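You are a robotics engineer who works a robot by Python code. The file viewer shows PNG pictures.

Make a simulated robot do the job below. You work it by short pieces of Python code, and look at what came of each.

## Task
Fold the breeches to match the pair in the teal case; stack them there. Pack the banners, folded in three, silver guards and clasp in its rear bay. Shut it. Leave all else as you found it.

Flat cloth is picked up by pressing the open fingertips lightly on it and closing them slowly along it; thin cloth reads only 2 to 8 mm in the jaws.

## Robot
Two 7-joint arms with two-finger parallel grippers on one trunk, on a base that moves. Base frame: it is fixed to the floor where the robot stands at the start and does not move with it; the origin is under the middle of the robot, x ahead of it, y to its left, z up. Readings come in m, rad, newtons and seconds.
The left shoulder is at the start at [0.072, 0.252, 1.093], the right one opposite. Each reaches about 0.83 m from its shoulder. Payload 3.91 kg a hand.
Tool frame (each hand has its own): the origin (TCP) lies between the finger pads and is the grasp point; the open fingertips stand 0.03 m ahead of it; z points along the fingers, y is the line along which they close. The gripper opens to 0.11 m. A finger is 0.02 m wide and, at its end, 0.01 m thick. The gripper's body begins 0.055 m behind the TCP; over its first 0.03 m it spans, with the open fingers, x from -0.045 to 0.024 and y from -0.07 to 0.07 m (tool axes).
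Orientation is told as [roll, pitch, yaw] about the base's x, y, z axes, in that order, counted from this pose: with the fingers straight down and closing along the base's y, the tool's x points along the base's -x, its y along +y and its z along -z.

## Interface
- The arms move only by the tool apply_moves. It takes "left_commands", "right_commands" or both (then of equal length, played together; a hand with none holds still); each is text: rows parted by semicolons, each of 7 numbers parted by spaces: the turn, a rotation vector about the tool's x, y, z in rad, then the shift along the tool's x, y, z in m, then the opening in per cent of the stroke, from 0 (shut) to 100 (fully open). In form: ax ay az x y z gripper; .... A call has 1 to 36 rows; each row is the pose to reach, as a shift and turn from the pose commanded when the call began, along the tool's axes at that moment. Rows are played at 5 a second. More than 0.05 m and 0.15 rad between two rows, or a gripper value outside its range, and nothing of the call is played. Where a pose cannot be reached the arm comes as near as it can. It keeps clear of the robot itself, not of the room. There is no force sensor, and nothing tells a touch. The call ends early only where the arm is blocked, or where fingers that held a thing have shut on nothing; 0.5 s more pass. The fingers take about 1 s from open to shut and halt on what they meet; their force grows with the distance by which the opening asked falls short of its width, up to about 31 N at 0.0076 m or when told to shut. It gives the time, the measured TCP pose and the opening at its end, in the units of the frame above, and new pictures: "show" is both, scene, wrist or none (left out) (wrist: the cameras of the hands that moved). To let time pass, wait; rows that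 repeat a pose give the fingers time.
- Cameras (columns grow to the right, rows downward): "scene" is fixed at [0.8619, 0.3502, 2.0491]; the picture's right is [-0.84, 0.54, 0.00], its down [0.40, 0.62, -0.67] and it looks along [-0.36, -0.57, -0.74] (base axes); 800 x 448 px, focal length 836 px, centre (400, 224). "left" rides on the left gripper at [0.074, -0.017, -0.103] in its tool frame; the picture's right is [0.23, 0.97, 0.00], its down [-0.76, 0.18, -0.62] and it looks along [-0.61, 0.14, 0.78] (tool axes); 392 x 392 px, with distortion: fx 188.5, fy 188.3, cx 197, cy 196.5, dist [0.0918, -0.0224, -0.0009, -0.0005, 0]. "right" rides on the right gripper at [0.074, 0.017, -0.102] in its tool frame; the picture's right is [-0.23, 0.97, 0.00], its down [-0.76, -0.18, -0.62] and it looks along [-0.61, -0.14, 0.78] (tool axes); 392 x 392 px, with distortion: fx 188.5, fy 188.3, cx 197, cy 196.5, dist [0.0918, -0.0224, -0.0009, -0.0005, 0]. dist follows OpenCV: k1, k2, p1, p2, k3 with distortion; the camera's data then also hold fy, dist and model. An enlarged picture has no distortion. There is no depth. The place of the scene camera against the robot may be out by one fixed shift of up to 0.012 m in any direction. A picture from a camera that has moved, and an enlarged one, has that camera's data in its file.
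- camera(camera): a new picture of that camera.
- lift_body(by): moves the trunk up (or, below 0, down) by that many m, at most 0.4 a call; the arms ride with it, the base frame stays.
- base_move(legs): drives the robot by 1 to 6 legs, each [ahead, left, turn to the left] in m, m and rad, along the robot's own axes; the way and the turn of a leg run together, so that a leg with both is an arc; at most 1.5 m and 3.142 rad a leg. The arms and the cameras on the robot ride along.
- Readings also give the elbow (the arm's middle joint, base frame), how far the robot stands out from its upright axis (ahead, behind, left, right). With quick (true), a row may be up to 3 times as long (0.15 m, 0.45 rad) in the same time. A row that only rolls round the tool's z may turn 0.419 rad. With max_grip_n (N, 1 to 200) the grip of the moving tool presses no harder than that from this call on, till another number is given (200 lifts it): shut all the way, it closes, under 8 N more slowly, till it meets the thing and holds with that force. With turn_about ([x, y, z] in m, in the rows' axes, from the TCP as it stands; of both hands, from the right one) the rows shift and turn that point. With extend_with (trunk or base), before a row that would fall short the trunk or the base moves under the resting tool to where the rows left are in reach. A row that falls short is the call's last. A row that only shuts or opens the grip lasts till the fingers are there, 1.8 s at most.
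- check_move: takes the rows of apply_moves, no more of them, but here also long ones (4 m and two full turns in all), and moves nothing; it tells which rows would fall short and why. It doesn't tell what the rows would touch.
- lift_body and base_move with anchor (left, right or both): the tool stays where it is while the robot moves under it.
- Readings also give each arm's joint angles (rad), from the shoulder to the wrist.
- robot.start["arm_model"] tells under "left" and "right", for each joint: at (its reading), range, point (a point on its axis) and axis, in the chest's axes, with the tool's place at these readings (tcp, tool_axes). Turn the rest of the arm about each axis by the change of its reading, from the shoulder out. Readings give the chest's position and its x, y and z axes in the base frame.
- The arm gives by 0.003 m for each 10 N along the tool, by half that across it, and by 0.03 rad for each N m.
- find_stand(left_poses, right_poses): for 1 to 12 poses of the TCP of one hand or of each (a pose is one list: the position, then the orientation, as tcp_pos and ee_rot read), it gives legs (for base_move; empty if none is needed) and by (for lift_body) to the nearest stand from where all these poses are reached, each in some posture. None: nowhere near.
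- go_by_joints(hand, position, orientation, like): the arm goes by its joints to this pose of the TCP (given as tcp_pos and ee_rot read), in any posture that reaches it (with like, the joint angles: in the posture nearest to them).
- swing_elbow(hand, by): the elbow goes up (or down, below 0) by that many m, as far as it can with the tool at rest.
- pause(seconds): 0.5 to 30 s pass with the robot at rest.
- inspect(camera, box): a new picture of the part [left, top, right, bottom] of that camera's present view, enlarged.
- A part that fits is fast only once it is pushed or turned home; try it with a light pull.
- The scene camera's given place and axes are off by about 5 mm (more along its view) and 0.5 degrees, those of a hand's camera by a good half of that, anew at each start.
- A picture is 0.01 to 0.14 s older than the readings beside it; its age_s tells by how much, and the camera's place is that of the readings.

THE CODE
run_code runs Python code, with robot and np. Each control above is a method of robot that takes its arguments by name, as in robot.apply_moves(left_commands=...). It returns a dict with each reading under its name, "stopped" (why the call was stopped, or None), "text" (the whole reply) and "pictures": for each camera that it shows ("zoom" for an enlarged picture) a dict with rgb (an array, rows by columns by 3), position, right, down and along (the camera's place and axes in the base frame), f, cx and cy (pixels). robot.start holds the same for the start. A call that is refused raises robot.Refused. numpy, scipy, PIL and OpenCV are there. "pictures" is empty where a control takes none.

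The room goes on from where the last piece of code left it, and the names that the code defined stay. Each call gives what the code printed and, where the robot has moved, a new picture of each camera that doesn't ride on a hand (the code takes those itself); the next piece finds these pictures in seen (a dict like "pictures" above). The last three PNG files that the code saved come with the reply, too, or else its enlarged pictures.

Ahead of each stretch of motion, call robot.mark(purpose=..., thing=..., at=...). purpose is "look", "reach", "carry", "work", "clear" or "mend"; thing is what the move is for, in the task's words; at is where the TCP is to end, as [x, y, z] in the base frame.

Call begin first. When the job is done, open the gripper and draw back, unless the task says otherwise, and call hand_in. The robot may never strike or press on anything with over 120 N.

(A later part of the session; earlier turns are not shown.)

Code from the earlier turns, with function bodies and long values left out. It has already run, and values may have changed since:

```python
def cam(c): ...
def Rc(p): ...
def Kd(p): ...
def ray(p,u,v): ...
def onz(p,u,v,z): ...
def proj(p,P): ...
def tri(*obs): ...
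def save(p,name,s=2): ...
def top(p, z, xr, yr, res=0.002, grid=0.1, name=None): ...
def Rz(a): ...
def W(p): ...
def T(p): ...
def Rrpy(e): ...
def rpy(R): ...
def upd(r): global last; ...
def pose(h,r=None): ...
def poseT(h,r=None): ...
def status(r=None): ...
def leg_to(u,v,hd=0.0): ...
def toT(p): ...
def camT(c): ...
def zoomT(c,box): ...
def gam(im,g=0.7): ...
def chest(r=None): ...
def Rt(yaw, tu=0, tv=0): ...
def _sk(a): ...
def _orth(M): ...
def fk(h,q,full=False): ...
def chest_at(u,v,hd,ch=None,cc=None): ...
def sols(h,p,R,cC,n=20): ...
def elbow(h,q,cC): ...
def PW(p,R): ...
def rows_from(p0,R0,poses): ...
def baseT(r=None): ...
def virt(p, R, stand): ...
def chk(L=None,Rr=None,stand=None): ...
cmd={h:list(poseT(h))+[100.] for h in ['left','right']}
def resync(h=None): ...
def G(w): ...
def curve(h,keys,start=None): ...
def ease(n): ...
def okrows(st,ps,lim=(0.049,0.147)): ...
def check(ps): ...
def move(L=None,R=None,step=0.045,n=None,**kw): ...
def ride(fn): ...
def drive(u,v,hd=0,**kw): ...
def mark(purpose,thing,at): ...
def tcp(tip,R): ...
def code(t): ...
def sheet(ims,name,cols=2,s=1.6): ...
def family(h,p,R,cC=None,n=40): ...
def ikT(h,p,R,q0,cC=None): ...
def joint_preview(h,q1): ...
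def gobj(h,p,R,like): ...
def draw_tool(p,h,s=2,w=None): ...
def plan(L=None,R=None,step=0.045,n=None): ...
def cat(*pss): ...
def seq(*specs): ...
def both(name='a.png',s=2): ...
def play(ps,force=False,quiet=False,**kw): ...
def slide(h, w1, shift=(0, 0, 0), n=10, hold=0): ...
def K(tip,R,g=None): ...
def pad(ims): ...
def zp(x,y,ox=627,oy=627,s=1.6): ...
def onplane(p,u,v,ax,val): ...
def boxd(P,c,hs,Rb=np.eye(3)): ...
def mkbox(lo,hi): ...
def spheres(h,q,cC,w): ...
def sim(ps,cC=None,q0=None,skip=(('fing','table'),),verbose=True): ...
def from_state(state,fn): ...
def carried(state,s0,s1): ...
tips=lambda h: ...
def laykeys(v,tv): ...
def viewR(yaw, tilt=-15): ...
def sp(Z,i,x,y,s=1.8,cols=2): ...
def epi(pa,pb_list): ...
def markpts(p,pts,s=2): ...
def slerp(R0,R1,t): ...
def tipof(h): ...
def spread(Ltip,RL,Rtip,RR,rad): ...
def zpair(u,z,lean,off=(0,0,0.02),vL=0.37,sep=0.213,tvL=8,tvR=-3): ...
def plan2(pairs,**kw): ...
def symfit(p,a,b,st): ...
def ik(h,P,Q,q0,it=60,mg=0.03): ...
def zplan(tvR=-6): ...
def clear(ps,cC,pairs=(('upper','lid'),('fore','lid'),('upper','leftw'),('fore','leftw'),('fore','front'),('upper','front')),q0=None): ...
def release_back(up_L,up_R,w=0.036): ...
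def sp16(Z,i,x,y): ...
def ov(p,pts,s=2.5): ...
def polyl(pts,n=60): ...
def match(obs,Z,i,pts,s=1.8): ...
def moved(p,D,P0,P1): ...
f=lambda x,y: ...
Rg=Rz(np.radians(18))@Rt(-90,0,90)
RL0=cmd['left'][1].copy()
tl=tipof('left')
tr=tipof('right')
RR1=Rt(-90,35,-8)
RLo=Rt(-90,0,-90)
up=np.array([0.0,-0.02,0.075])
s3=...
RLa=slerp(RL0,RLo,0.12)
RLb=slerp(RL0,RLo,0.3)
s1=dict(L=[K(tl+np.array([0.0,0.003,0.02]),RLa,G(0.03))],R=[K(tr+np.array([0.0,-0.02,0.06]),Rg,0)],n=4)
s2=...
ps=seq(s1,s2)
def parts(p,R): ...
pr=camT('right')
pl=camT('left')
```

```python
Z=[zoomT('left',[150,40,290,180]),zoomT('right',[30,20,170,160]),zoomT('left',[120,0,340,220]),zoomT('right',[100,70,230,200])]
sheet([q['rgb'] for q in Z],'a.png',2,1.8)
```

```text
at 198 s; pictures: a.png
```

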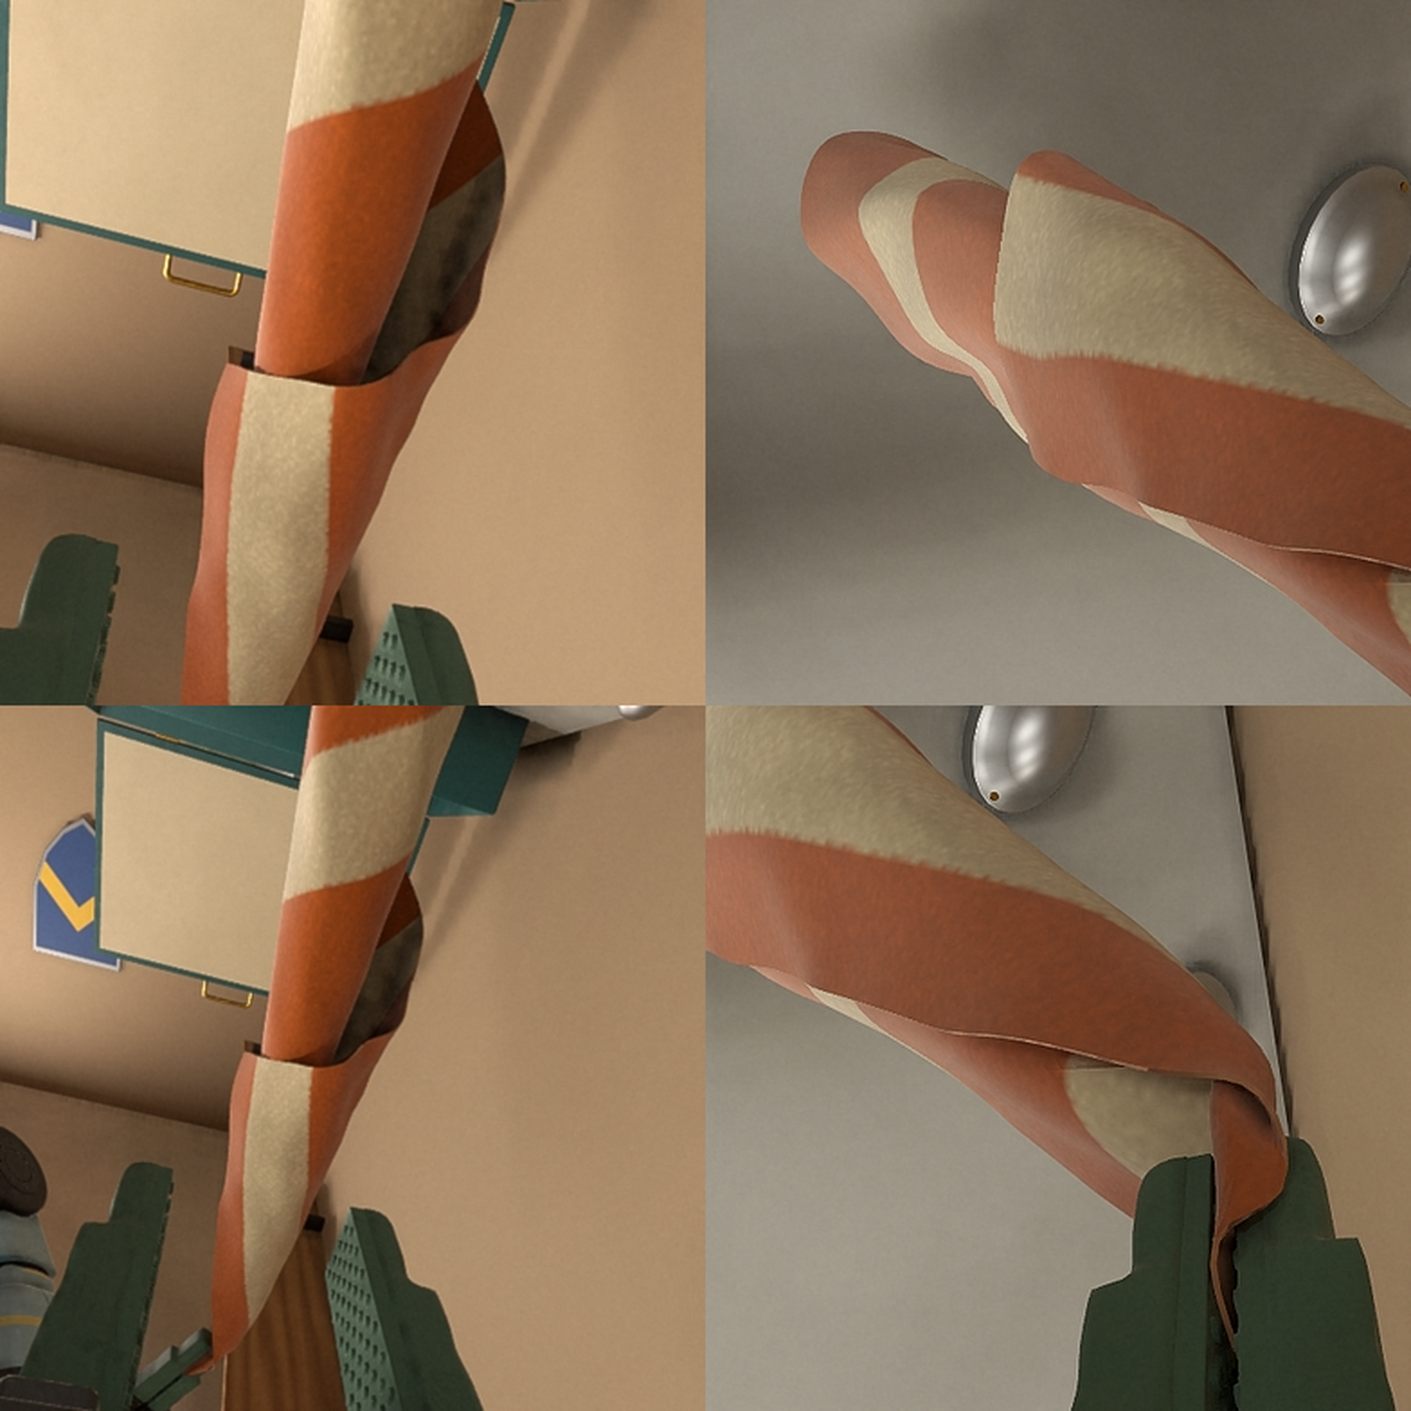

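```python
Z0=Z
a1=tri(sp(Z0,0,248,372),sp(Z0,1,1000,345)); a2=tri(sp(Z0,0,335,386),sp(Z0,1,1019,177))
print(a1,a2)
Z=[zoomT('left',[175,90,235,150]),zoomT('right',[70,70,130,130]),zoomT('left',[165,130,245,210]),zoomT('right',[110,90,190,170])]
sheet([q['rgb'] for q in Z],'a.png',2,1.8)
```

```text
(array([0.8058, 1.2172, 1.069 ]), [0.0016, 0.0016]) (array([0.8309, 1.2476, 1.0586]), [0.0013, 0.0013])
at 198 s; pictures: a.png
```

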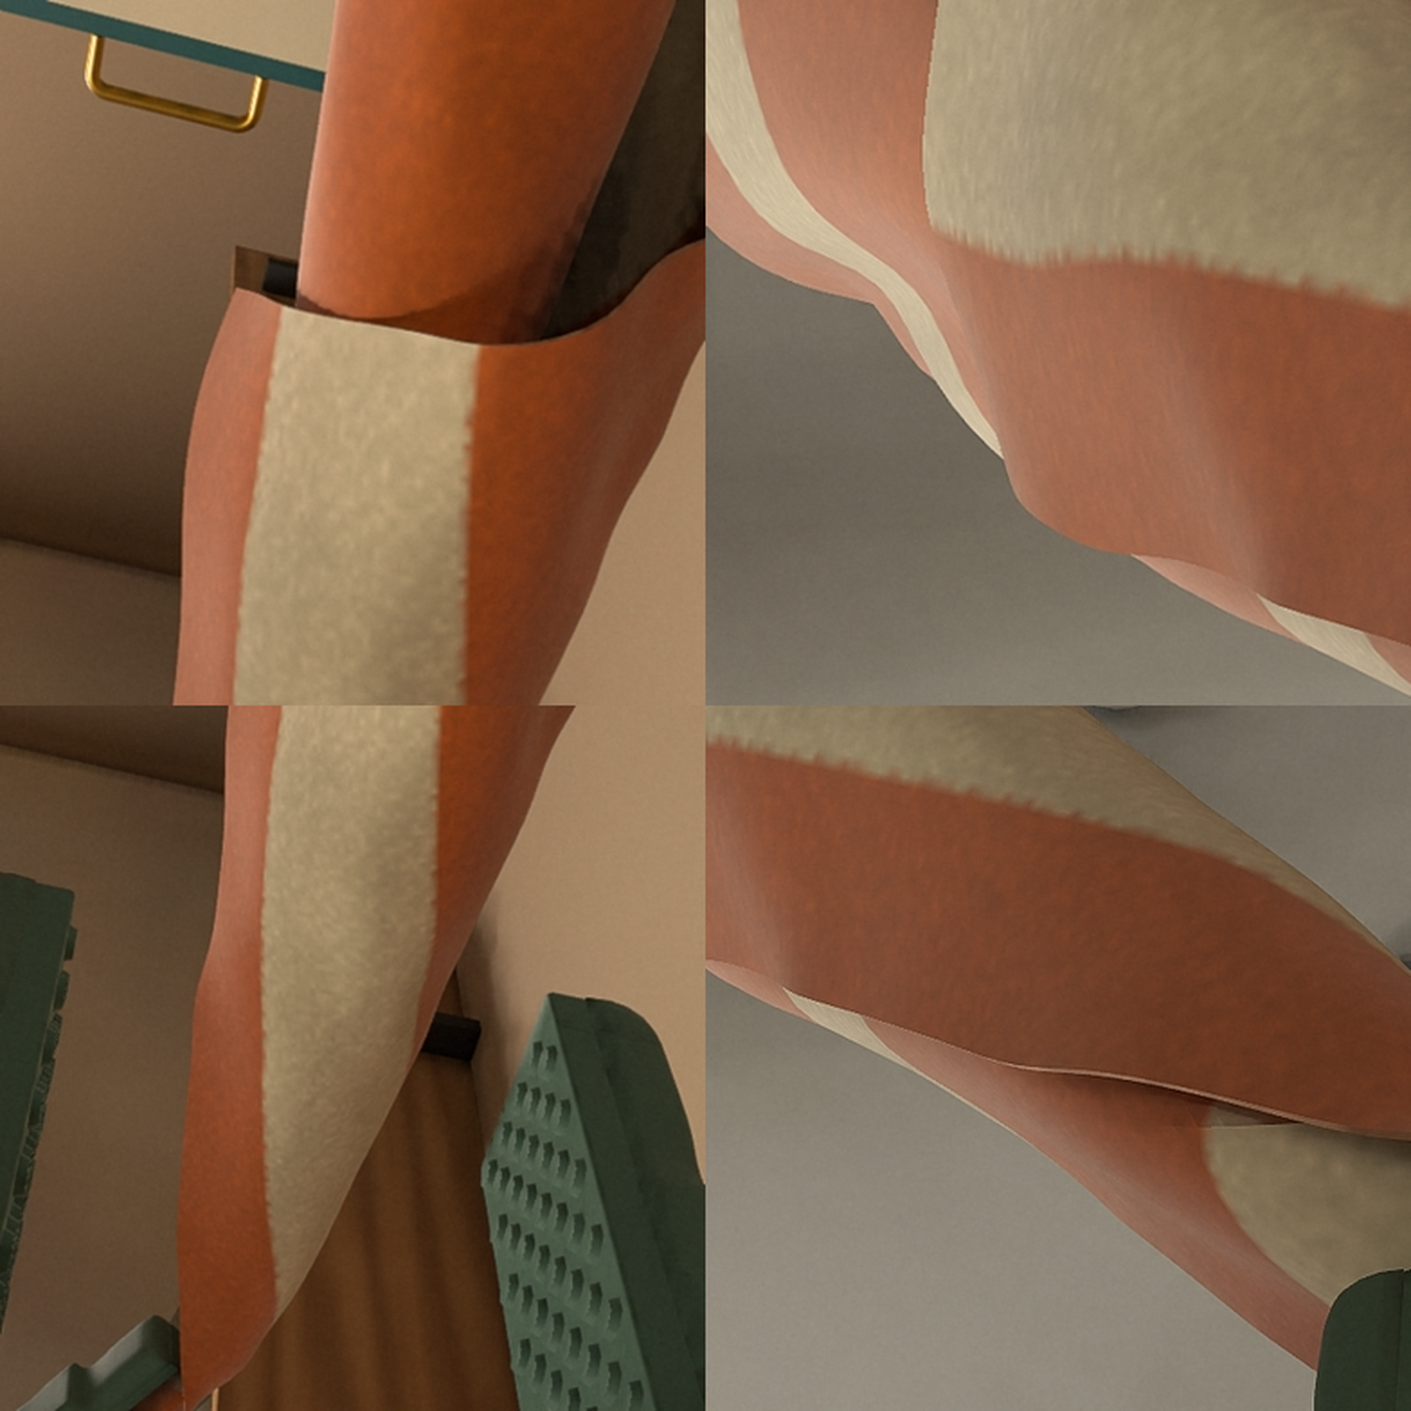

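```python
c=tri(sp(Z,0,238,291),sp(Z,1,1003,455)); print('corner',c)
resync()
def Rlev(az,el=0):  # level hand, camera below, fingers to azimuth az, raised by el
    from scipy.spatial.transform import Rotation as Ro
    R0=Rz(np.radians(az+90))@RLo
    y=R0[:,1]
    Rr_=Ro.from_rotvec(y*np.radians(el)).as_matrix()@R0
    if el!=0 and np.sign(Rr_[2,2])!=np.sign(el): Rr_=Ro.from_rotvec(-y*np.radians(el)).as_matrix()@R0
    return Rr_
for tipR,RR in [([0.86,1.27,1.28],Rt(-175,35,-5)),([0.84,1.25,1.28],Rt(-190,33,-15)),([0.86,1.22,1.28],Rt(-200,33,-20)),([0.88,1.25,1.28],Rt(-180,38,-10))]:
    ps=plan(R=[K(tipR,RR,0)])
    print(tipR,check(ps)['text'][:200]); sim(ps)
for az in (-30,-10,10):
    Ra=Rlev(az); tg=np.array([0.87,1.29,1.085])
    ps=plan(L=[K([0.77,1.39,1.07],Rlev(-50),G(0.035)),K(tg-Ra[:,2]*0.07,Ra),K(tg,Ra)])
    print(az,check(ps)['text'][:200]); sim(ps)
```

```text
corner (array([0.8002, 1.1956, 1.0741]), [0.002, 0.002])
[0.86, 1.27, 1.28] every row is in reach
  right ikerr 0.000 close: [('upper-table', (0.246, 0)), ('cam-wall', (0.286, 11)), ('fing-wall', (0.287, 11))] elb end [0.6  1.04 1.33] q end [ 2.9   0.32 -1.59  1.36 -1.44  1.71  0.92] lim [0.05 0.72 0.97 0.95 1.41 0.19 2.09]
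[0.84, 1.25, 1.28] every row is in reach
  right ikerr 0.000 close: [('upper-table', (0.246, 0)), ('cam-wall', (0.305, 11)), ('fing-wall', (0.306, 13))] elb end [0.59 1.05 1.34] q end [ 2.94  0.29 -1.63  1.38 -1.45  1.85  1.16] lim [0.03 0.69 0.94 0.95 1.39 0.16 1.85]
[0.86, 1.22, 1.28] every row is in reach
  right ikerr 0.000 close: [('upper-table', (0.246, 0)), ('fing-wall', (0.285, 14)), ('cam-wall', (0.292, 13))] elb end [0.6  1.04 1.34] q end [ 2.93  0.3  -1.67  1.35 -1.52  1.87  1.24] lim [0.03 0.7  0.89 0.95 1.34 0.14 1.76]
[0.88, 1.25, 1.28] every row is in reach
  right ikerr 0.000 close: [('upper-table', (0.246, 0)), ('fing-wall', (0.267, 12)), ('cam-wall', (0.275, 12))] elb end [0.6  1.04 1.33] q end [ 2.89  0.32 -1.62  1.35 -1.53  1.72  0.96] lim [0.05 0.72 0.95 0.95 1.33 0.19 2.04]
-30 every row is in reach
  left ikerr 0.070 close: [('cam-table', (0.151, 0)), ('fore-table', (0.17, 0)), ('upper-table', (0.185, 0))] elb end [0.62 1.63 1.33] q end [ 2.94  0.08 -2.54  2.11  2.83  1.07 -0.3 ] lim [0.03 0.48 0.03 0.03 0.03 0.71 1.92]
-10 left hand would fall short: row 6, 7, 8, 9, 10, 11, 12, 13 (row 6: joint 4 at its end (1 is at the shoulder); short by 0.003 m and 0.035 rad; another posture of the arm reaches the last pose; with ext
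  left ikerr 0.055 close: [('upper-table', (0.038, 8)), ('fore-table', (0.038, 8)), ('cam-table', (0.152, 0))] elb end [0.66 1.59 0.92] q end [ 1.48 -0.01 -1.1   1.99  2.69  1.54 -2.19] lim [0.03 0.37 0.03 0.03 0.03 0.3  0.75]
10 left hand would fall short: row 6, 7, 8, 9, 10, 11, 12, 13, 14, 15 (row 6: joint 4 at its end (1 is at the shoulder); short by 0.004 m and 0.052 rad; another posture of the arm reaches the last pose; 
  left ikerr 0.022 close: [('upper-table', (-0.051, 7)), ('fore-table', (-0.051, 7)), ('cam-table', (0.152, 0))] elb end [0.61 1.49 0.89] q end [ 1.3  -0.33 -0.98  1.74  2.21  1.62 -2.33] lim [0.1  0.03 0.08 0.03 0.03 0.26 0.27]
at 198 s; pictures: scene
```

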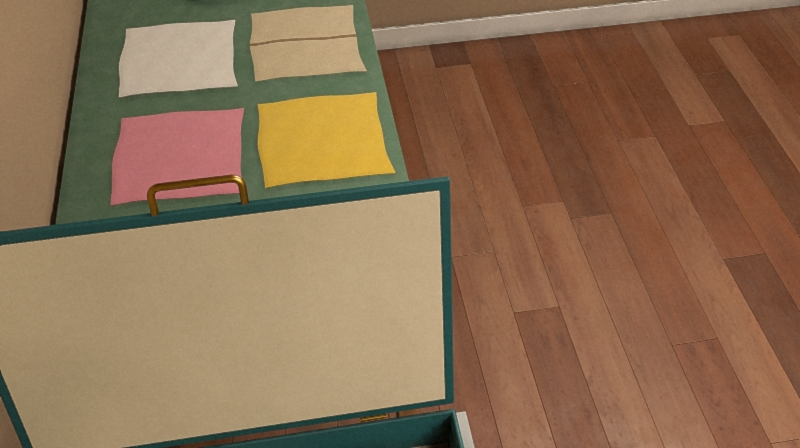

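```python
def Rlean(yaw,az,lean):
    from scipy.spatial.transform import Rotation as Ro
    ax=np.array([np.sin(np.radians(az)),-np.cos(np.radians(az)),0.0])
    R0=Rt(yaw,0,0)
    R=Ro.from_rotvec(ax*np.radians(lean)).as_matrix()@R0
    return R
print(Rlean(-90,0,35)[:,2],Rt(-90,35,0)[:,2],Rlean(-90,-60,35)[:,2])
for tipR,yw,az,ln in [([0.87,1.15,1.28],-210,-55,33),([0.87,1.12,1.28],-210,-60,35),([0.88,1.15,1.275],-210,-45,35),([0.88,1.10,1.275],-215,-70,35)]:
    RR=Rlean(yw,az,ln)
    ps=plan(R=[K(tipR,RR,0)])
    print(tipR,check(ps)['text'][:200]); sim(ps)
for az in (-70,-55,-40):
    Ra=Rlev(az); tg=np.array([0.90,1.17,1.085])
    ps=plan(L=[K([0.81,1.34,1.07],Rlev(-65),G(0.035)),K(tg-Ra[:,2]*0.07,Ra),K(tg,Ra)])
    print(az,check(ps)['text'][:200]); sim(ps)
```

```text
[ 0.5736  0.     -0.8192] [ 0.5736  0.     -0.8192] [ 0.2868 -0.4967 -0.8192]
[0.87, 1.15, 1.28] every row is in reach
  right ikerr 0.005 close: [('upper-table', (0.246, 0)), ('cam-wall', (0.25, 15)), ('body-wall', (0.255, 15))] elb end [0.6  1.05 1.34] q end [ 2.94  0.28 -1.84  1.11 -1.45  1.98  1.13] lim [0.03 0.68 0.73 0.95 1.31 0.03 1.87]
[0.87, 1.12, 1.28] every row is in reach
  right ikerr 0.012 close: [('cam-wall', (0.242, 15)), ('upper-table', (0.246, 0)), ('body-wall', (0.248, 15))] elb end [0.6  1.04 1.34] q end [ 2.94  0.31 -1.88  1.13 -1.49  1.98  1.07] lim [0.03 0.72 0.69 0.95 1.28 0.03 1.93]
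[0.88, 1.15, 1.275] every row is in reach
  right ikerr 0.000 close: [('upper-table', (0.246, 0)), ('body-wall', (0.257, 15)), ('cam-wall', (0.258, 15))] elb end [0.6  1.03 1.33] q end [ 2.89  0.35 -1.73  1.21 -1.55  1.95  1.2 ] lim [0.03 0.75 0.84 0.95 1.3  0.06 1.8 ]
[0.88, 1.1, 1.275] every row is in reach
  right ikerr 0.013 close: [('cam-wall', (0.219, 15)), ('body-wall', (0.223, 15)), ('upper-table', (0.246, 0))] elb end [0.6  1.06 1.34] q end [ 2.94  0.24 -2.02  0.97 -1.43  1.98  1.02] lim [0.03 0.65 0.55 0.94 1.26 0.03 1.98]
-70 every row is in reach
  left ikerr 0.000 close: [('cam-table', (0.152, 0)), ('fore-table', (0.167, 0)), ('upper-table', (0.182, 0))] elb end [0.71 1.66 1.12] q end [ 2.18  0.22 -1.73  1.52  2.18  0.15 -0.5 ] lim [0.57 0.62 0.57 0.33 0.45 1.37 1.92]
-55 every row is in reach
  left ikerr 0.000 close: [('cam-table', (0.152, 0)), ('fore-table', (0.167, 0)), ('upper-table', (0.183, 0))] elb end [0.7  1.63 1.2 ] q end [ 2.45  0.1  -2.04  1.66  2.78  0.61 -0.76] lim [0.45 0.5  0.49 0.33 0.08 1.31 1.92]
-40 every row is in reach
  left ikerr 0.061 close: [('upper-table', (-0.005, 7)), ('fore-table', (-0.005, 7)), ('cam-table', (0.152, 7))] elb end [0.61 1.54 0.87] q end [ 1.25 -0.18 -0.82  1.69  2.83  0.79 -2.51] lim [0.25 0.23 0.32 0.3  0.03 1.04 0.49]
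at 198 s; pictures: scene
```

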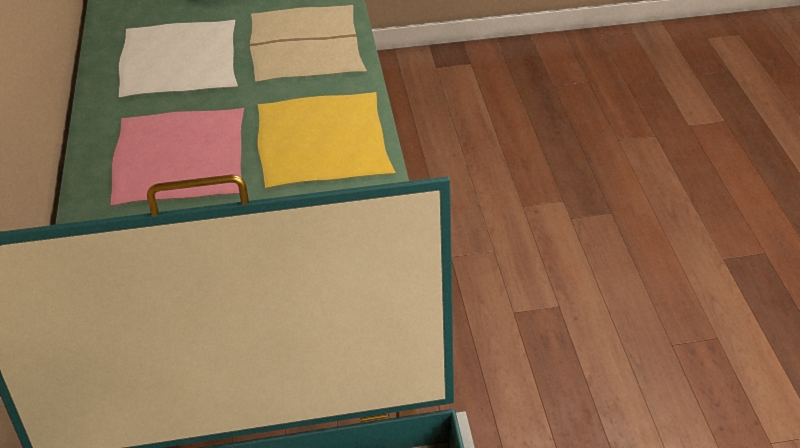

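```python
RR2=Rlean(-210,-47,35)
ps=plan(L=[K([0.81,1.37,1.07],Rlev(-72),G(0.03))],R=[K([0.87,1.16,1.278],RR2,0)],n=18)
print(check(ps)['text']); sim(ps)
mark('reach','second corner of the orange banner',tcp(np.array([0.81,1.37,1.07]),Rlev(-72)))
r=play(ps)
status()
```

```text
every row is in reach
  left ikerr 0.000 close: [('cam-table', (0.15, 0)), ('fore-table', (0.166, 0)), ('upper-table', (0.18, 0))] elb end [0.61 1.86 1.07] q end [ 1.94  0.9  -1.48  2.13  2.05 -0.03 -0.58] lim [1.03 1.24 1.08 0.38 0.41 1.28 1.88]
  right ikerr 0.000 close: [('upper-table', (0.246, 0)), ('body-wall', (0.265, 17)), ('cam-wall', (0.265, 17))] elb end [0.6  1.04 1.33] q end [ 2.91  0.32 -1.73  1.21 -1.53  1.98  1.22] lim [0.03 0.72 0.84 0.95 1.31 0.03 1.79]
left at [0.8009 1.3986 1.0694] err mm [ 0.2  0.1 -0.6] rot err 0.004 w 0.0296 q [ 1.93  0.89 -1.47  2.13  2.   -0.03 -0.53] elb [0.61 1.86 1.06]
right at [0.8575 1.1723 1.3026] err mm [-0.8 -0.2  0. ] rot err 0.005 w 0.002 q [ 2.9   0.32 -1.72  1.22 -1.53  1.98  1.22] elb [0.6  1.04 1.33]
rows 18 t 202.2 chest z 1.109
left T [0.8009 1.3986 1.0694] rpy [-98.8 -89.8  26.8] w 0.0296 q [ 1.93  0.89 -1.47  2.13  2.   -0.03 -0.53] elb [0.614 1.86  1.064]
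right T [0.8575 1.1723 1.3026] rpy [ 11.5  33.3 153.1] w 0.002 q [ 2.9   0.32 -1.72  1.22 -1.53  1.98  1.22] elb [0.601 1.037 1.331]
t 202.2 base T [0.3066 1.3723] hd -0.78 chest [0.3619 1.3705 1.109 ] trunk [-0.363, 0.152] out [0.58, 0.3, 0.56, 0.4]
at 202 s; pictures: scene
```

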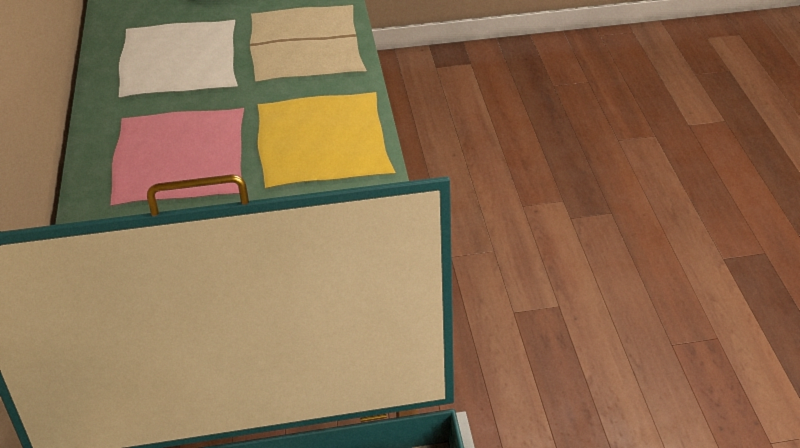

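```python
pr=camT('right'); pl=camT('left')
sheet([pl['rgb'],pr['rgb']],'a.png',2,2.2)
```

```text
at 204 s; pictures: a.png
```

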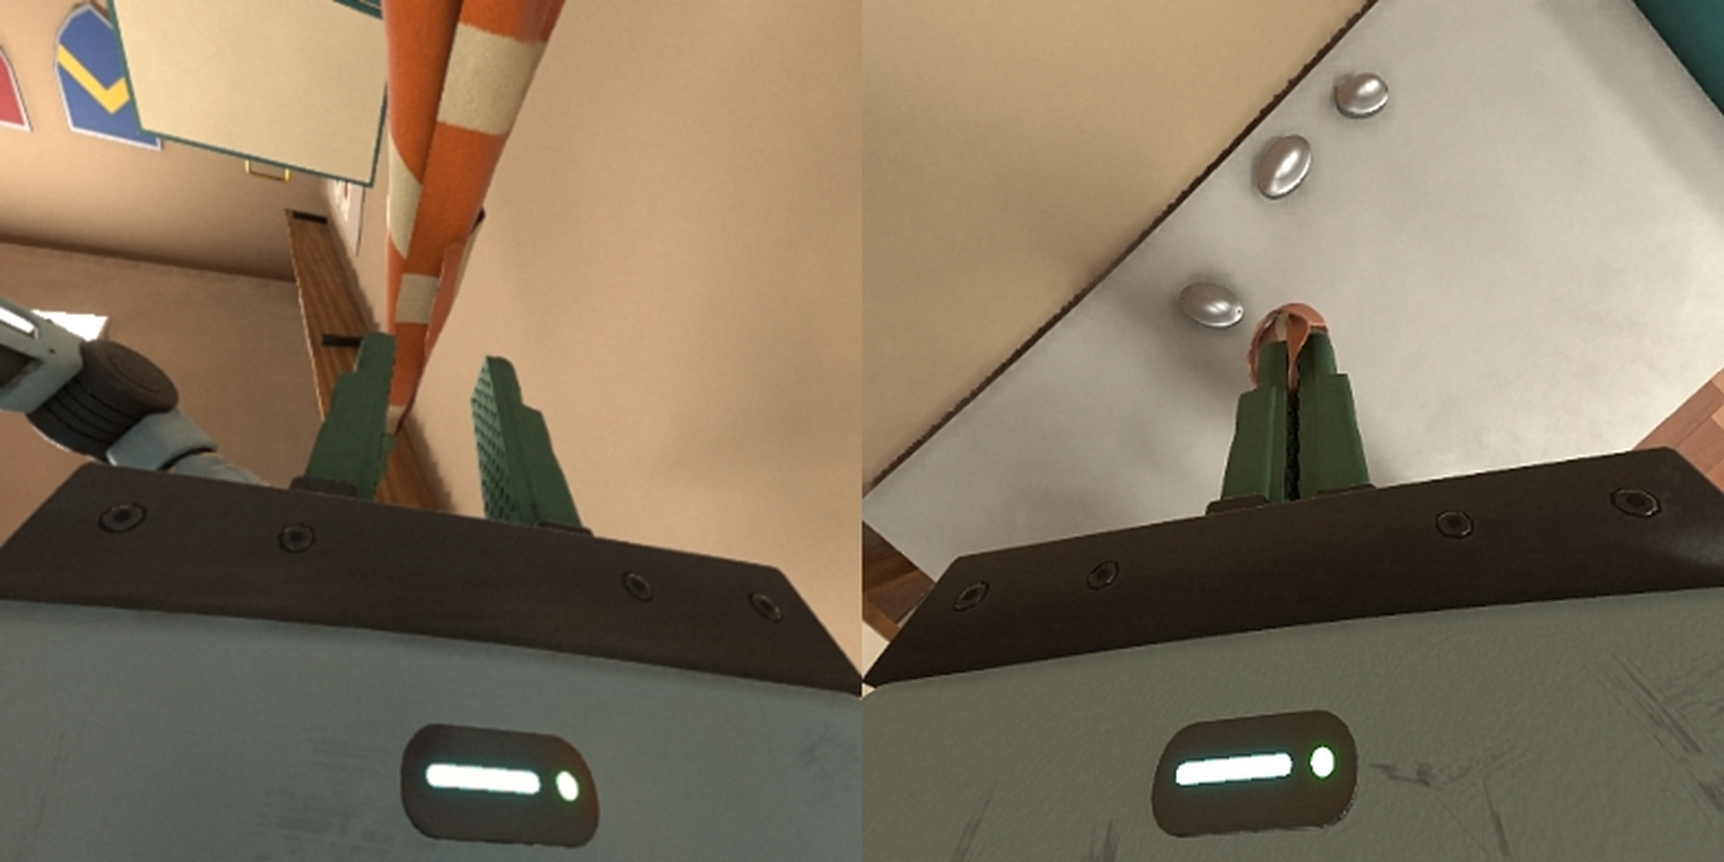

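```python
Z=[zoomT('left',[160,60,260,160]),zoomT('right',[160,125,230,195]),zoomT('left',[185,85,245,145]),zoomT('left',[160,110,240,200])]
ZG1=[zoomT('right',[130,110,190,170]),zoomT('right',[160,45,220,105]),zoomT('right',[195,15,255,75])]
sheet([q['rgb'] for q in Z],'a.png',2,1.8)
sheet([q['rgb'] for q in ZG1],'b.png',3,1.4)
```

```text
at 204 s; pictures: a.png, b.png
```

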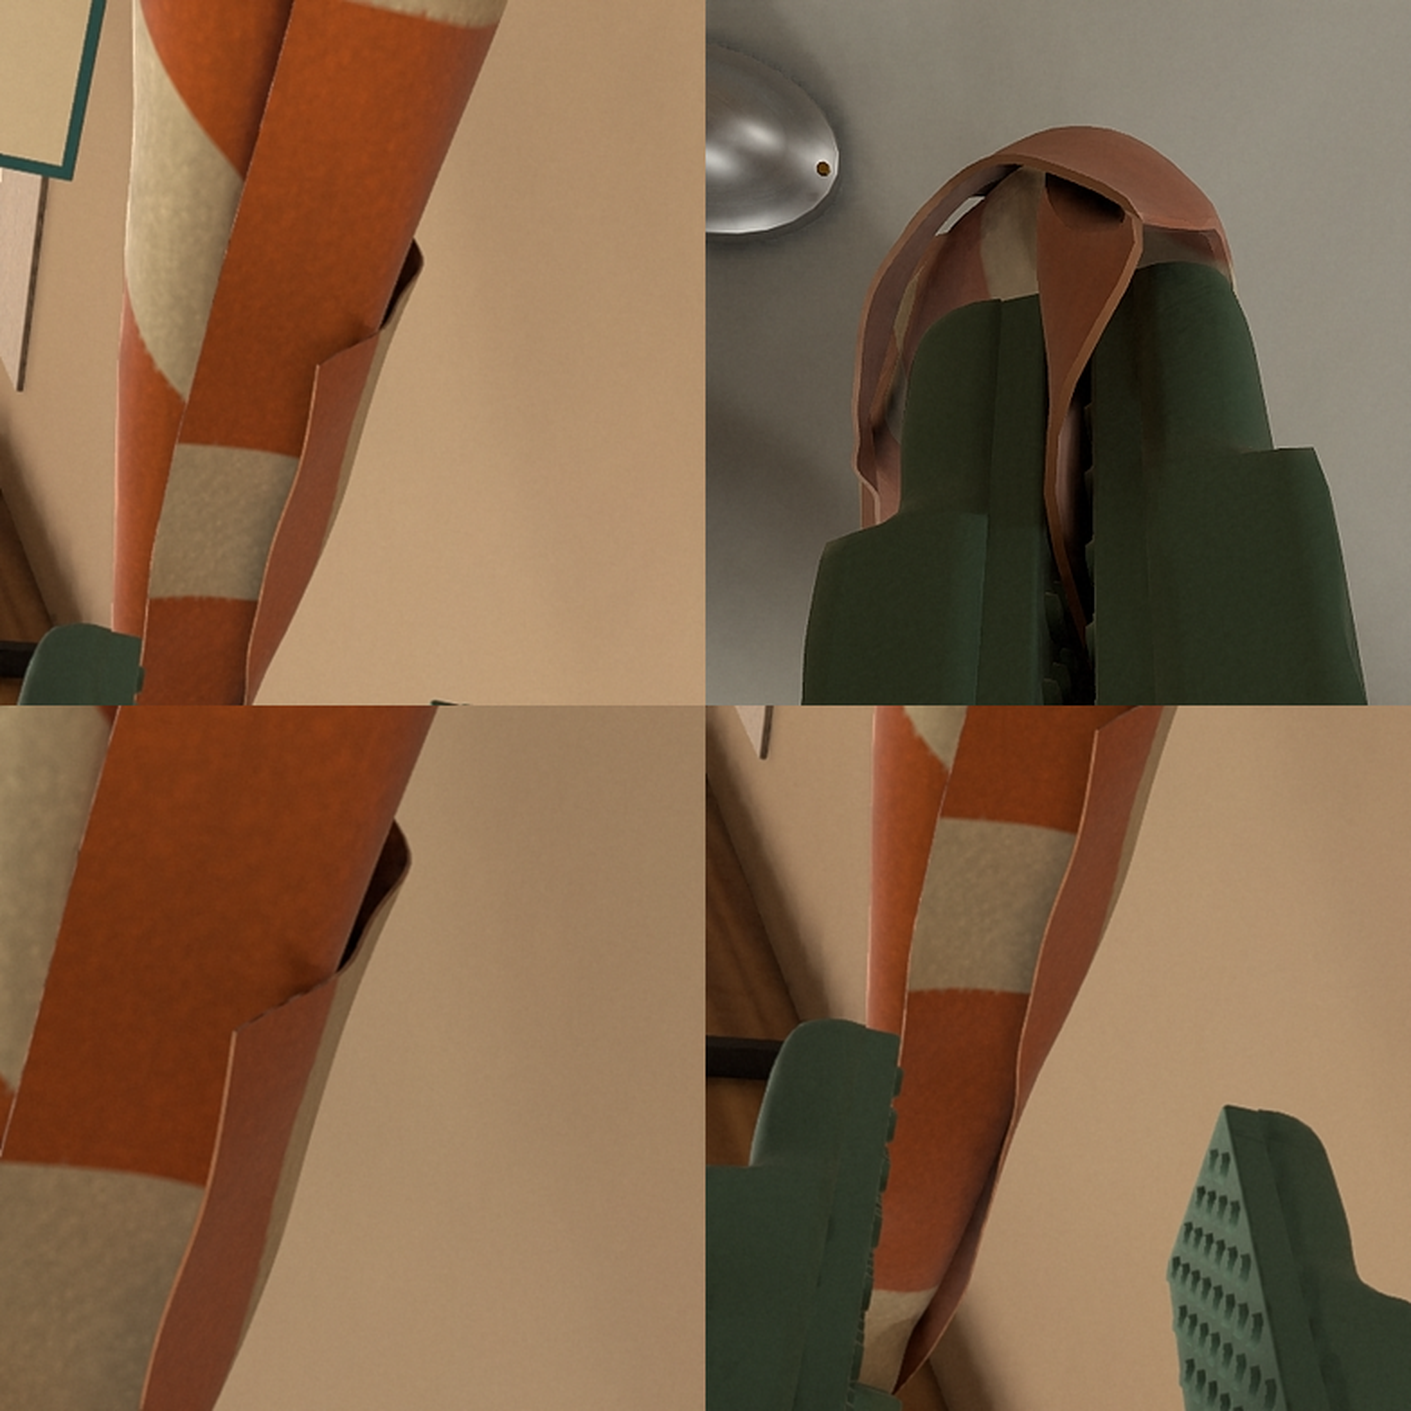

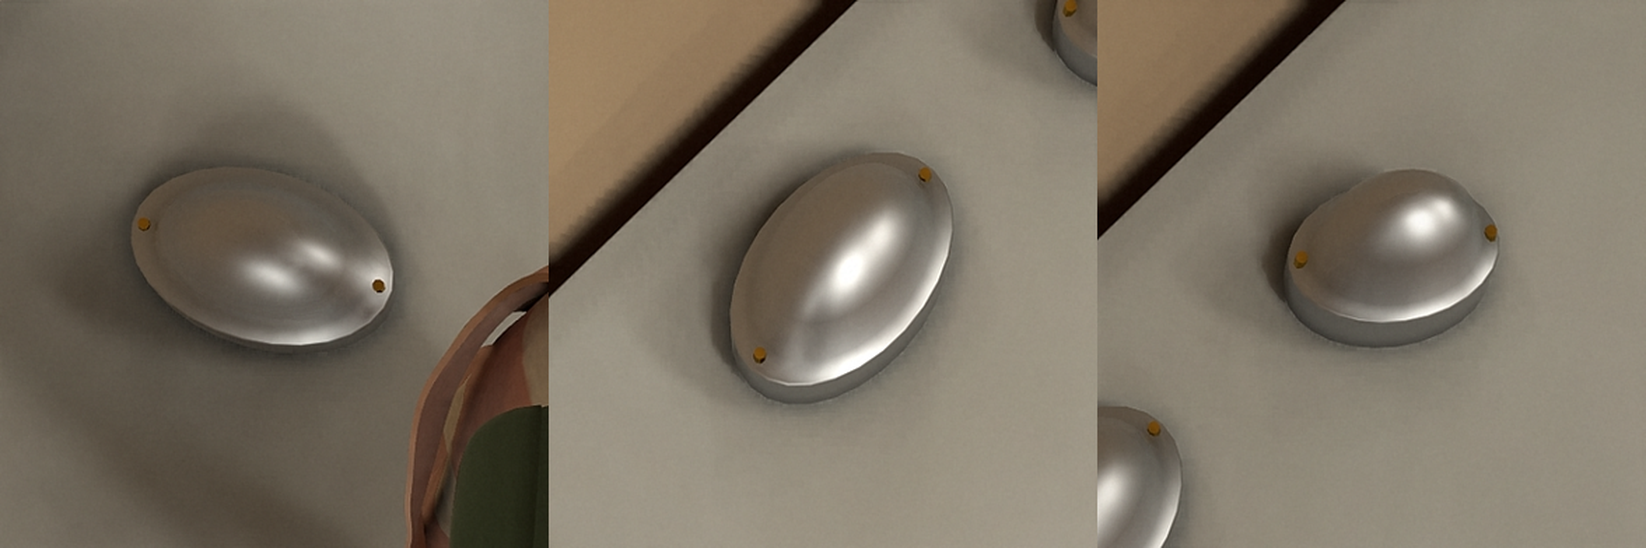

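```python
tr=tipof('right'); print(tr, Z[0]['position'])
for nm,(i,x,y) in dict(corner=(2,234,1033),touch=(2,300,992),s1=(2,338,972),s2=(2,410,862),back=(2,392,818),edge30=(2,225,1120),edge60=(2,200,1220),innerEdge=(0,195,365),leftsil=(0,122,340),rightsil=(0,490,25)).items():
    p,xx,yy=sp(Z,i,x,y)
    print(nm,[np.round(onplane(p,xx,yy,1,vv),4) for vv in (1.13,1.15,1.17,1.19,1.21)])
for nm,(i,x,y) in dict(kink=(1,855,465),k2=(1,876,495),k3=(1,876,525),e1=(1,860,330),e2=(1,920,220),top=(1,1090,128)).items():
    p,xx,yy=sp(Z,i,x,y)
    print(nm,[np.round(onz(p,xx,yy,zz),4) for zz in (1.07,1.10,1.13,1.17,1.22)])
```

```text
[0.87  1.16  1.278] [0.7522 1.4906 0.9962]
corner [array([0.9109, 1.13  , 1.0958]), array([0.9021, 1.15  , 1.0903]), array([0.8933, 1.17  , 1.0848]), array([0.8845, 1.19  , 1.0793]), array([0.8757, 1.21  , 1.0737])]
touch [array([0.9206, 1.13  , 1.0878]), array([0.9113, 1.15  , 1.0828]), array([0.902 , 1.17  , 1.0777]), array([0.8926, 1.19  , 1.0726]), array([0.8833, 1.21  , 1.0675])]
s1 [array([0.9264, 1.13  , 1.0838]), array([0.9168, 1.15  , 1.0789]), array([0.9071, 1.17  , 1.0741]), array([0.8974, 1.19  , 1.0692]), array([0.8878, 1.21  , 1.0644])]
s2 [array([0.9337, 1.13  , 1.0656]), array([0.9236, 1.15  , 1.0618]), array([0.9136, 1.17  , 1.0579]), array([0.9035, 1.19  , 1.0541]), array([0.8934, 1.21  , 1.0502])]
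back [array([0.9285, 1.13  , 1.0599]), array([0.9187, 1.15  , 1.0564]), array([0.9089, 1.17  , 1.0528]), array([0.8991, 1.19  , 1.0493]), array([0.8894, 1.21  , 1.0458])]
edge30 [array([0.9131, 1.13  , 1.11  ]), array([0.9042, 1.15  , 1.1037]), array([0.8953, 1.17  , 1.0974]), array([0.8864, 1.19  , 1.0911]), array([0.8774, 1.21  , 1.0848])]
edge60 [array([0.9132, 1.13  , 1.1275]), array([0.9043, 1.15  , 1.1202]), array([0.8953, 1.17  , 1.1129]), array([0.8864, 1.19  , 1.1057]), array([0.8775, 1.21  , 1.0984])]
innerEdge [array([0.8759, 1.13  , 1.1005]), array([0.869 , 1.15  , 1.0947]), array([0.8621, 1.17  , 1.0889]), array([0.8553, 1.19  , 1.0831]), array([0.8484, 1.21  , 1.0773])]
leftsil [array([0.8549, 1.13  , 1.097 ]), array([0.8492, 1.15  , 1.0914]), array([0.8435, 1.17  , 1.0858]), array([0.8378, 1.19  , 1.0802]), array([0.8321, 1.21  , 1.0746])]
rightsil [array([0.9336, 1.13  , 1.011 ]), array([0.9235, 1.15  , 1.0102]), array([0.9135, 1.17  , 1.0093]), array([0.9034, 1.19  , 1.0085]), array([0.8933, 1.21  , 1.0077])]
kink [array([0.8997, 1.1763, 1.07  ]), array([0.8966, 1.176 , 1.1   ]), array([0.8934, 1.1758, 1.13  ]), array([0.8893, 1.1755, 1.17  ]), array([0.8841, 1.175 , 1.22  ])]
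k2 [array([0.893 , 1.1774, 1.07  ]), array([0.8904, 1.177 , 1.1   ]), array([0.8879, 1.1767, 1.13  ]), array([0.8844, 1.1762, 1.17  ]), array([0.8802, 1.1757, 1.22  ])]
k3 [array([0.889 , 1.1813, 1.07  ]), array([0.8868, 1.1806, 1.1   ]), array([0.8845, 1.1799, 1.13  ]), array([0.8816, 1.179 , 1.17  ]), array([0.8779, 1.1779, 1.22  ])]
e1 [array([0.9169, 1.1582, 1.07  ]), array([0.9123, 1.1595, 1.1   ]), array([0.9078, 1.1607, 1.13  ]), array([0.9017, 1.1624, 1.17  ]), array([0.8941, 1.1645, 1.22  ])]
e2 [array([0.9236, 1.1361, 1.07  ]), array([0.9185, 1.1392, 1.1   ]), array([0.9134, 1.1423, 1.13  ]), array([0.9066, 1.1464, 1.17  ]), array([0.898 , 1.1516, 1.22  ])]
top [array([0.914 , 1.1015, 1.07  ]), array([0.9097, 1.1075, 1.1   ]), array([0.9054, 1.1135, 1.13  ]), array([0.8996, 1.1215, 1.17  ]), array([0.8924, 1.1315, 1.22  ])]
at 204 s; pictures: none, as the robot has not moved
```

```python
resync()
Cn=np.array([0.888,1.182,1.082])
Ra=Rlev(-58); d=Ra[:,2]; outw=np.array([-d[1],d[0],0]); print(d,outw,Ra[:,1])
tp=Cn-d*0.032+outw*0.008+np.array([0,0,0.012])
ps=plan(L=[K(tp,Ra,G(0.026))],step=0.035)
print(check(ps)['text']); sim(ps)
mark('reach','second corner of the orange banner',tcp(tp,Ra))
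play(ps)
Zp=Z
```

```text
[ 0.5299 -0.848  -0.    ] [0.848  0.5299 0.    ] [ 0.848   0.5299 -0.    ]
every row is in reach
  left ikerr 0.000 close: [('cam-table', (0.172, 0)), ('fore-table', (0.214, 0)), ('wrist-table', (0.226, 0))] elb end [0.69 1.67 1.22] q end [ 2.51  0.25 -2.06  1.83  2.68  0.6  -0.69] lim [0.46 0.65 0.5  0.4  0.18 1.41 2.32]
left at [0.8623 1.2393 1.0945] err mm [0.4 0.4 0.5] rot err 0.004 w 0.0257 q [ 2.47  0.26 -2.03  1.82  2.69  0.58 -0.74] elb [0.69 1.68 1.21]
rows 6 t 206.0 chest z 1.11
at 206 s; pictures: scene
```

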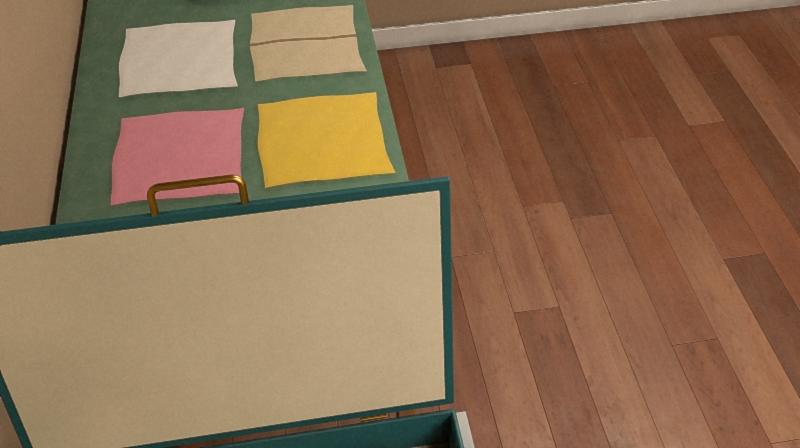

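```python
pl=camT('left')
Z=[zoomT('left',[150,100,260,210]),zoomT('right',[130,125,230,225]),zoomT('left',[175,120,235,180])]
sheet([q['rgb'] for q in Z]+[pl['rgb']],'a.png',2,1.8)
```

```text
at 207 s; pictures: a.png
```

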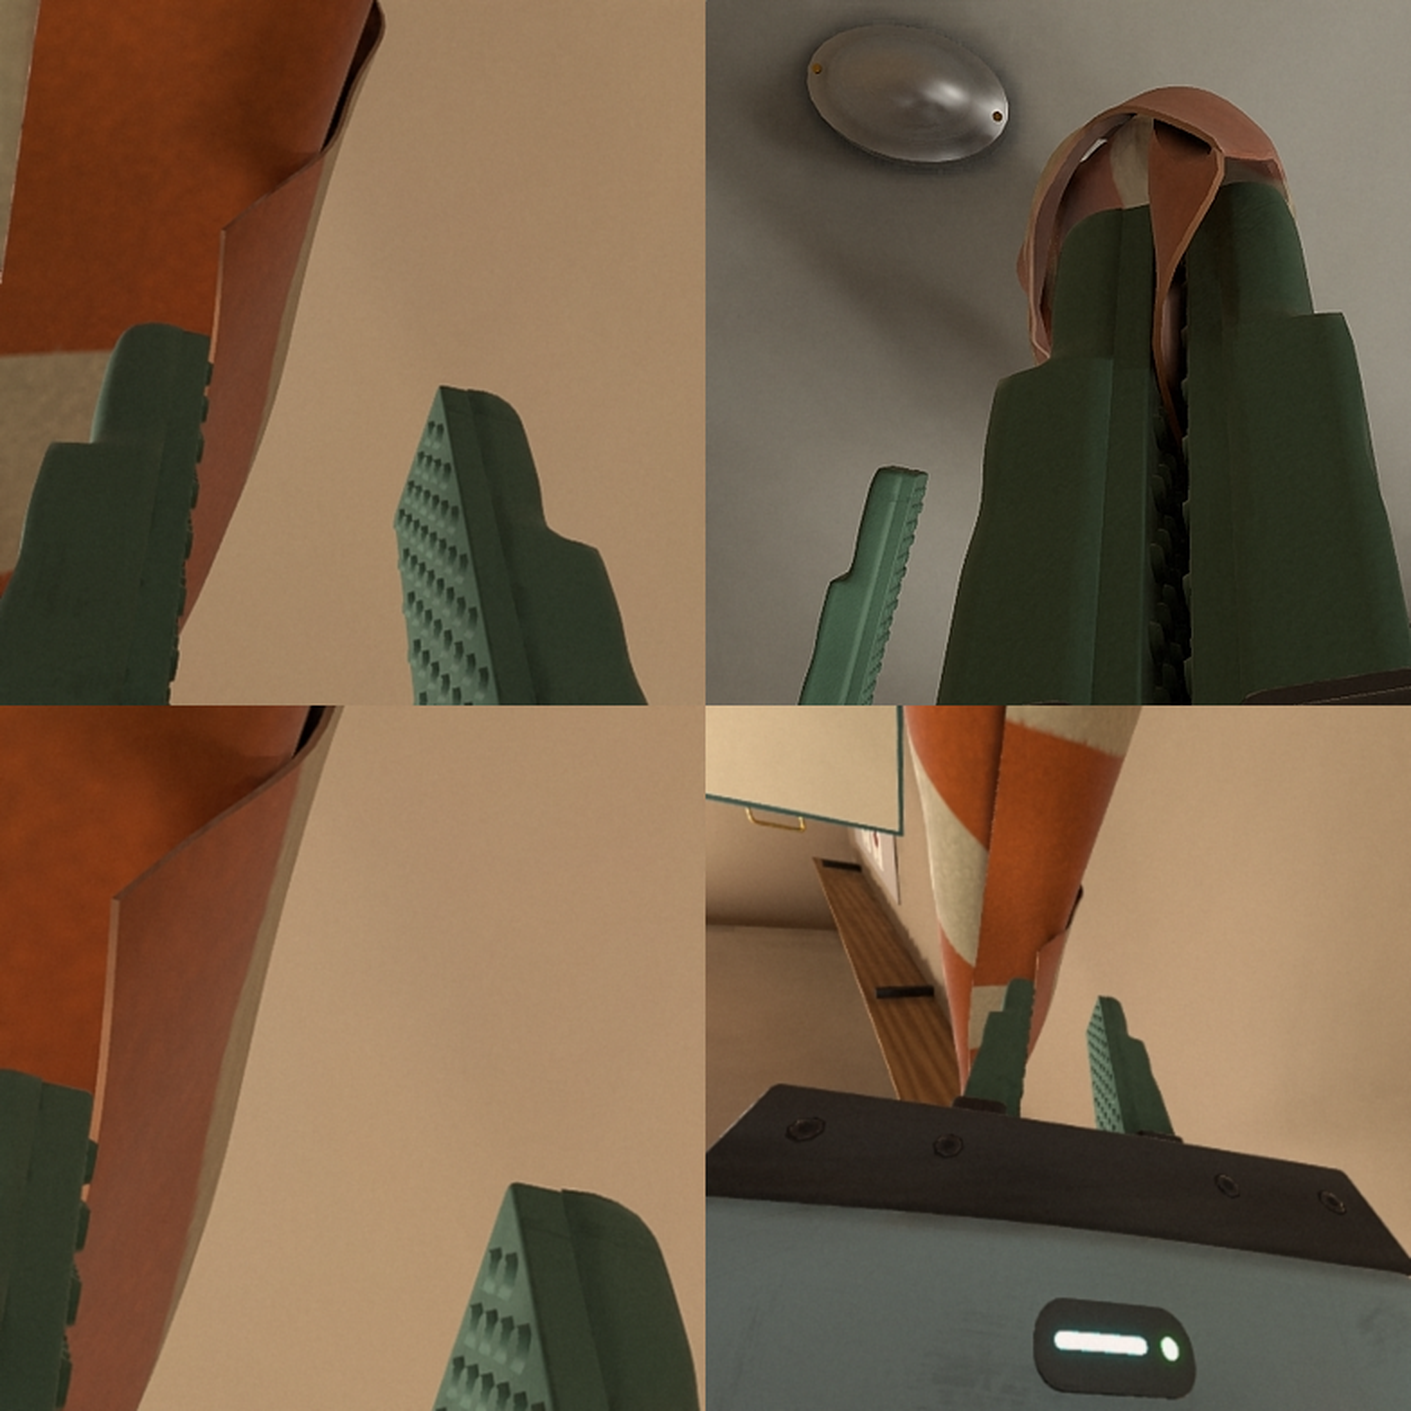

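```python
pL,RLm=poseT('left')[:2]
def intool(P): 
    q=RLm.T@(np.asarray(P)-pL); q[2]-=0.03; return np.round(q*1000,1)
c1=tri(sp(Zp,2,234,1033),sp(Z,2,113,899)); print('corner',c1,intool(c1[0]))
c2=tri(sp(Zp,2,338,972),sp(Z,2,303,758)); print('s1',c2,intool(c2[0]))
c3=tri(sp(Zp,2,410,862),sp(Z,0,385,25)); print('s2',c3,intool(c3[0]))
# inner layer: long edge / stripe junctions
c4=tri(sp(Zp,0,247,175),(pl,(990-705)/1.8,(850-705)/1.8)); print('inner edge',c4,intool(c4[0]))
c5=tri(sp(Zp,0,178,443),(pl,(973-705)/1.8,(988-705)/1.8)); print('inner edge2',c5,intool(c5[0]))
# pad tip corners seen
for nm,(i,x,y) in dict(padin=(2,93,1092),padout=(2,512,1185)).items():
    p,xx,yy=sp(Z,i,x,y); dv=ray(p,xx,yy); o=p['position']
    t=(0.03-(RLm.T@(o-pL))[2])/(RLm.T@dv)[2]; print(nm,intool(o+t*dv))
for nm,(i,x,y) in dict(e0=(2,113,899),e1=(2,107,1000),e2=(2,97,1100),e3=(2,88,1190)).items():
    p,xx,yy=sp(Z,i,x,y); dv=ray(p,xx,yy); o=p['position']
    zz=(RLm.T@(c1[0]-pL))[2]
    t=(zz-(RLm.T@(o-pL))[2])/(RLm.T@dv)[2]; print(nm,intool(o+t*dv))
```

```text
corner (array([0.8911, 1.1696, 1.0872]), [0.0032, 0.0032]) [  7.4 -12.2  44.3]
s1 (array([0.908 , 1.1659, 1.0771]), [0.0022, 0.0022]) [17.5  0.1 56.4]
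s2 (array([0.9211, 1.1545, 1.0621]), [0.0012, 0.0012]) [32.5  5.3 73. ]
inner edge (array([0.889 , 1.1025, 1.0595]), [0.0015, 0.0015]) [ 35.  -49.5 100.2]
inner edge2 (array([0.8591, 1.1684, 1.1091]), [0.0031, 0.0031]) [-14.6 -40.   28.5]
padin [  9.1 -14.    0. ]
padout [ 8.9 14.3 -0. ]
e0 [  4.6 -14.2  44.3]
e1 [ -4.  -13.   44.3]
e2 [-13.1 -12.1  44.3]
e3 [-21.8 -11.3  44.3]
at 207 s; pictures: none, as the robot has not moved
```

```python
Zq=Z
Z=[zoomT('left',[150,100,260,210]),zoomT('right',[145,150,205,210]),zoomT('left',[175,120,235,180]),zoomT('left',[150,20,260,130])]
sheet([q['rgb'] for q in Z],'a.png',2,1.8)
p,xx,yy=sp(Zq,1,927,472); print('outer pad tip',intool(onz(p,xx,yy,1.1035)))
p,xx,yy=sp(Zq,1,1036,348); print('edge',intool(onz(p,xx,yy,1.12)),intool(onz(p,xx,yy,1.15)))
p,xx,yy=sp(Zq,1,1050,360); print('edge',intool(onz(p,xx,yy,1.10)),intool(onz(p,xx,yy,1.13)))
```

```text
outer pad tip [-9.   8.5  1.9]
edge [-25.5 -11.   36.7] [-55.5 -13.3  35.7]
edge [ -5.5 -13.5  35.4] [-35.5 -15.4  34.6]
at 207 s; pictures: a.png
```

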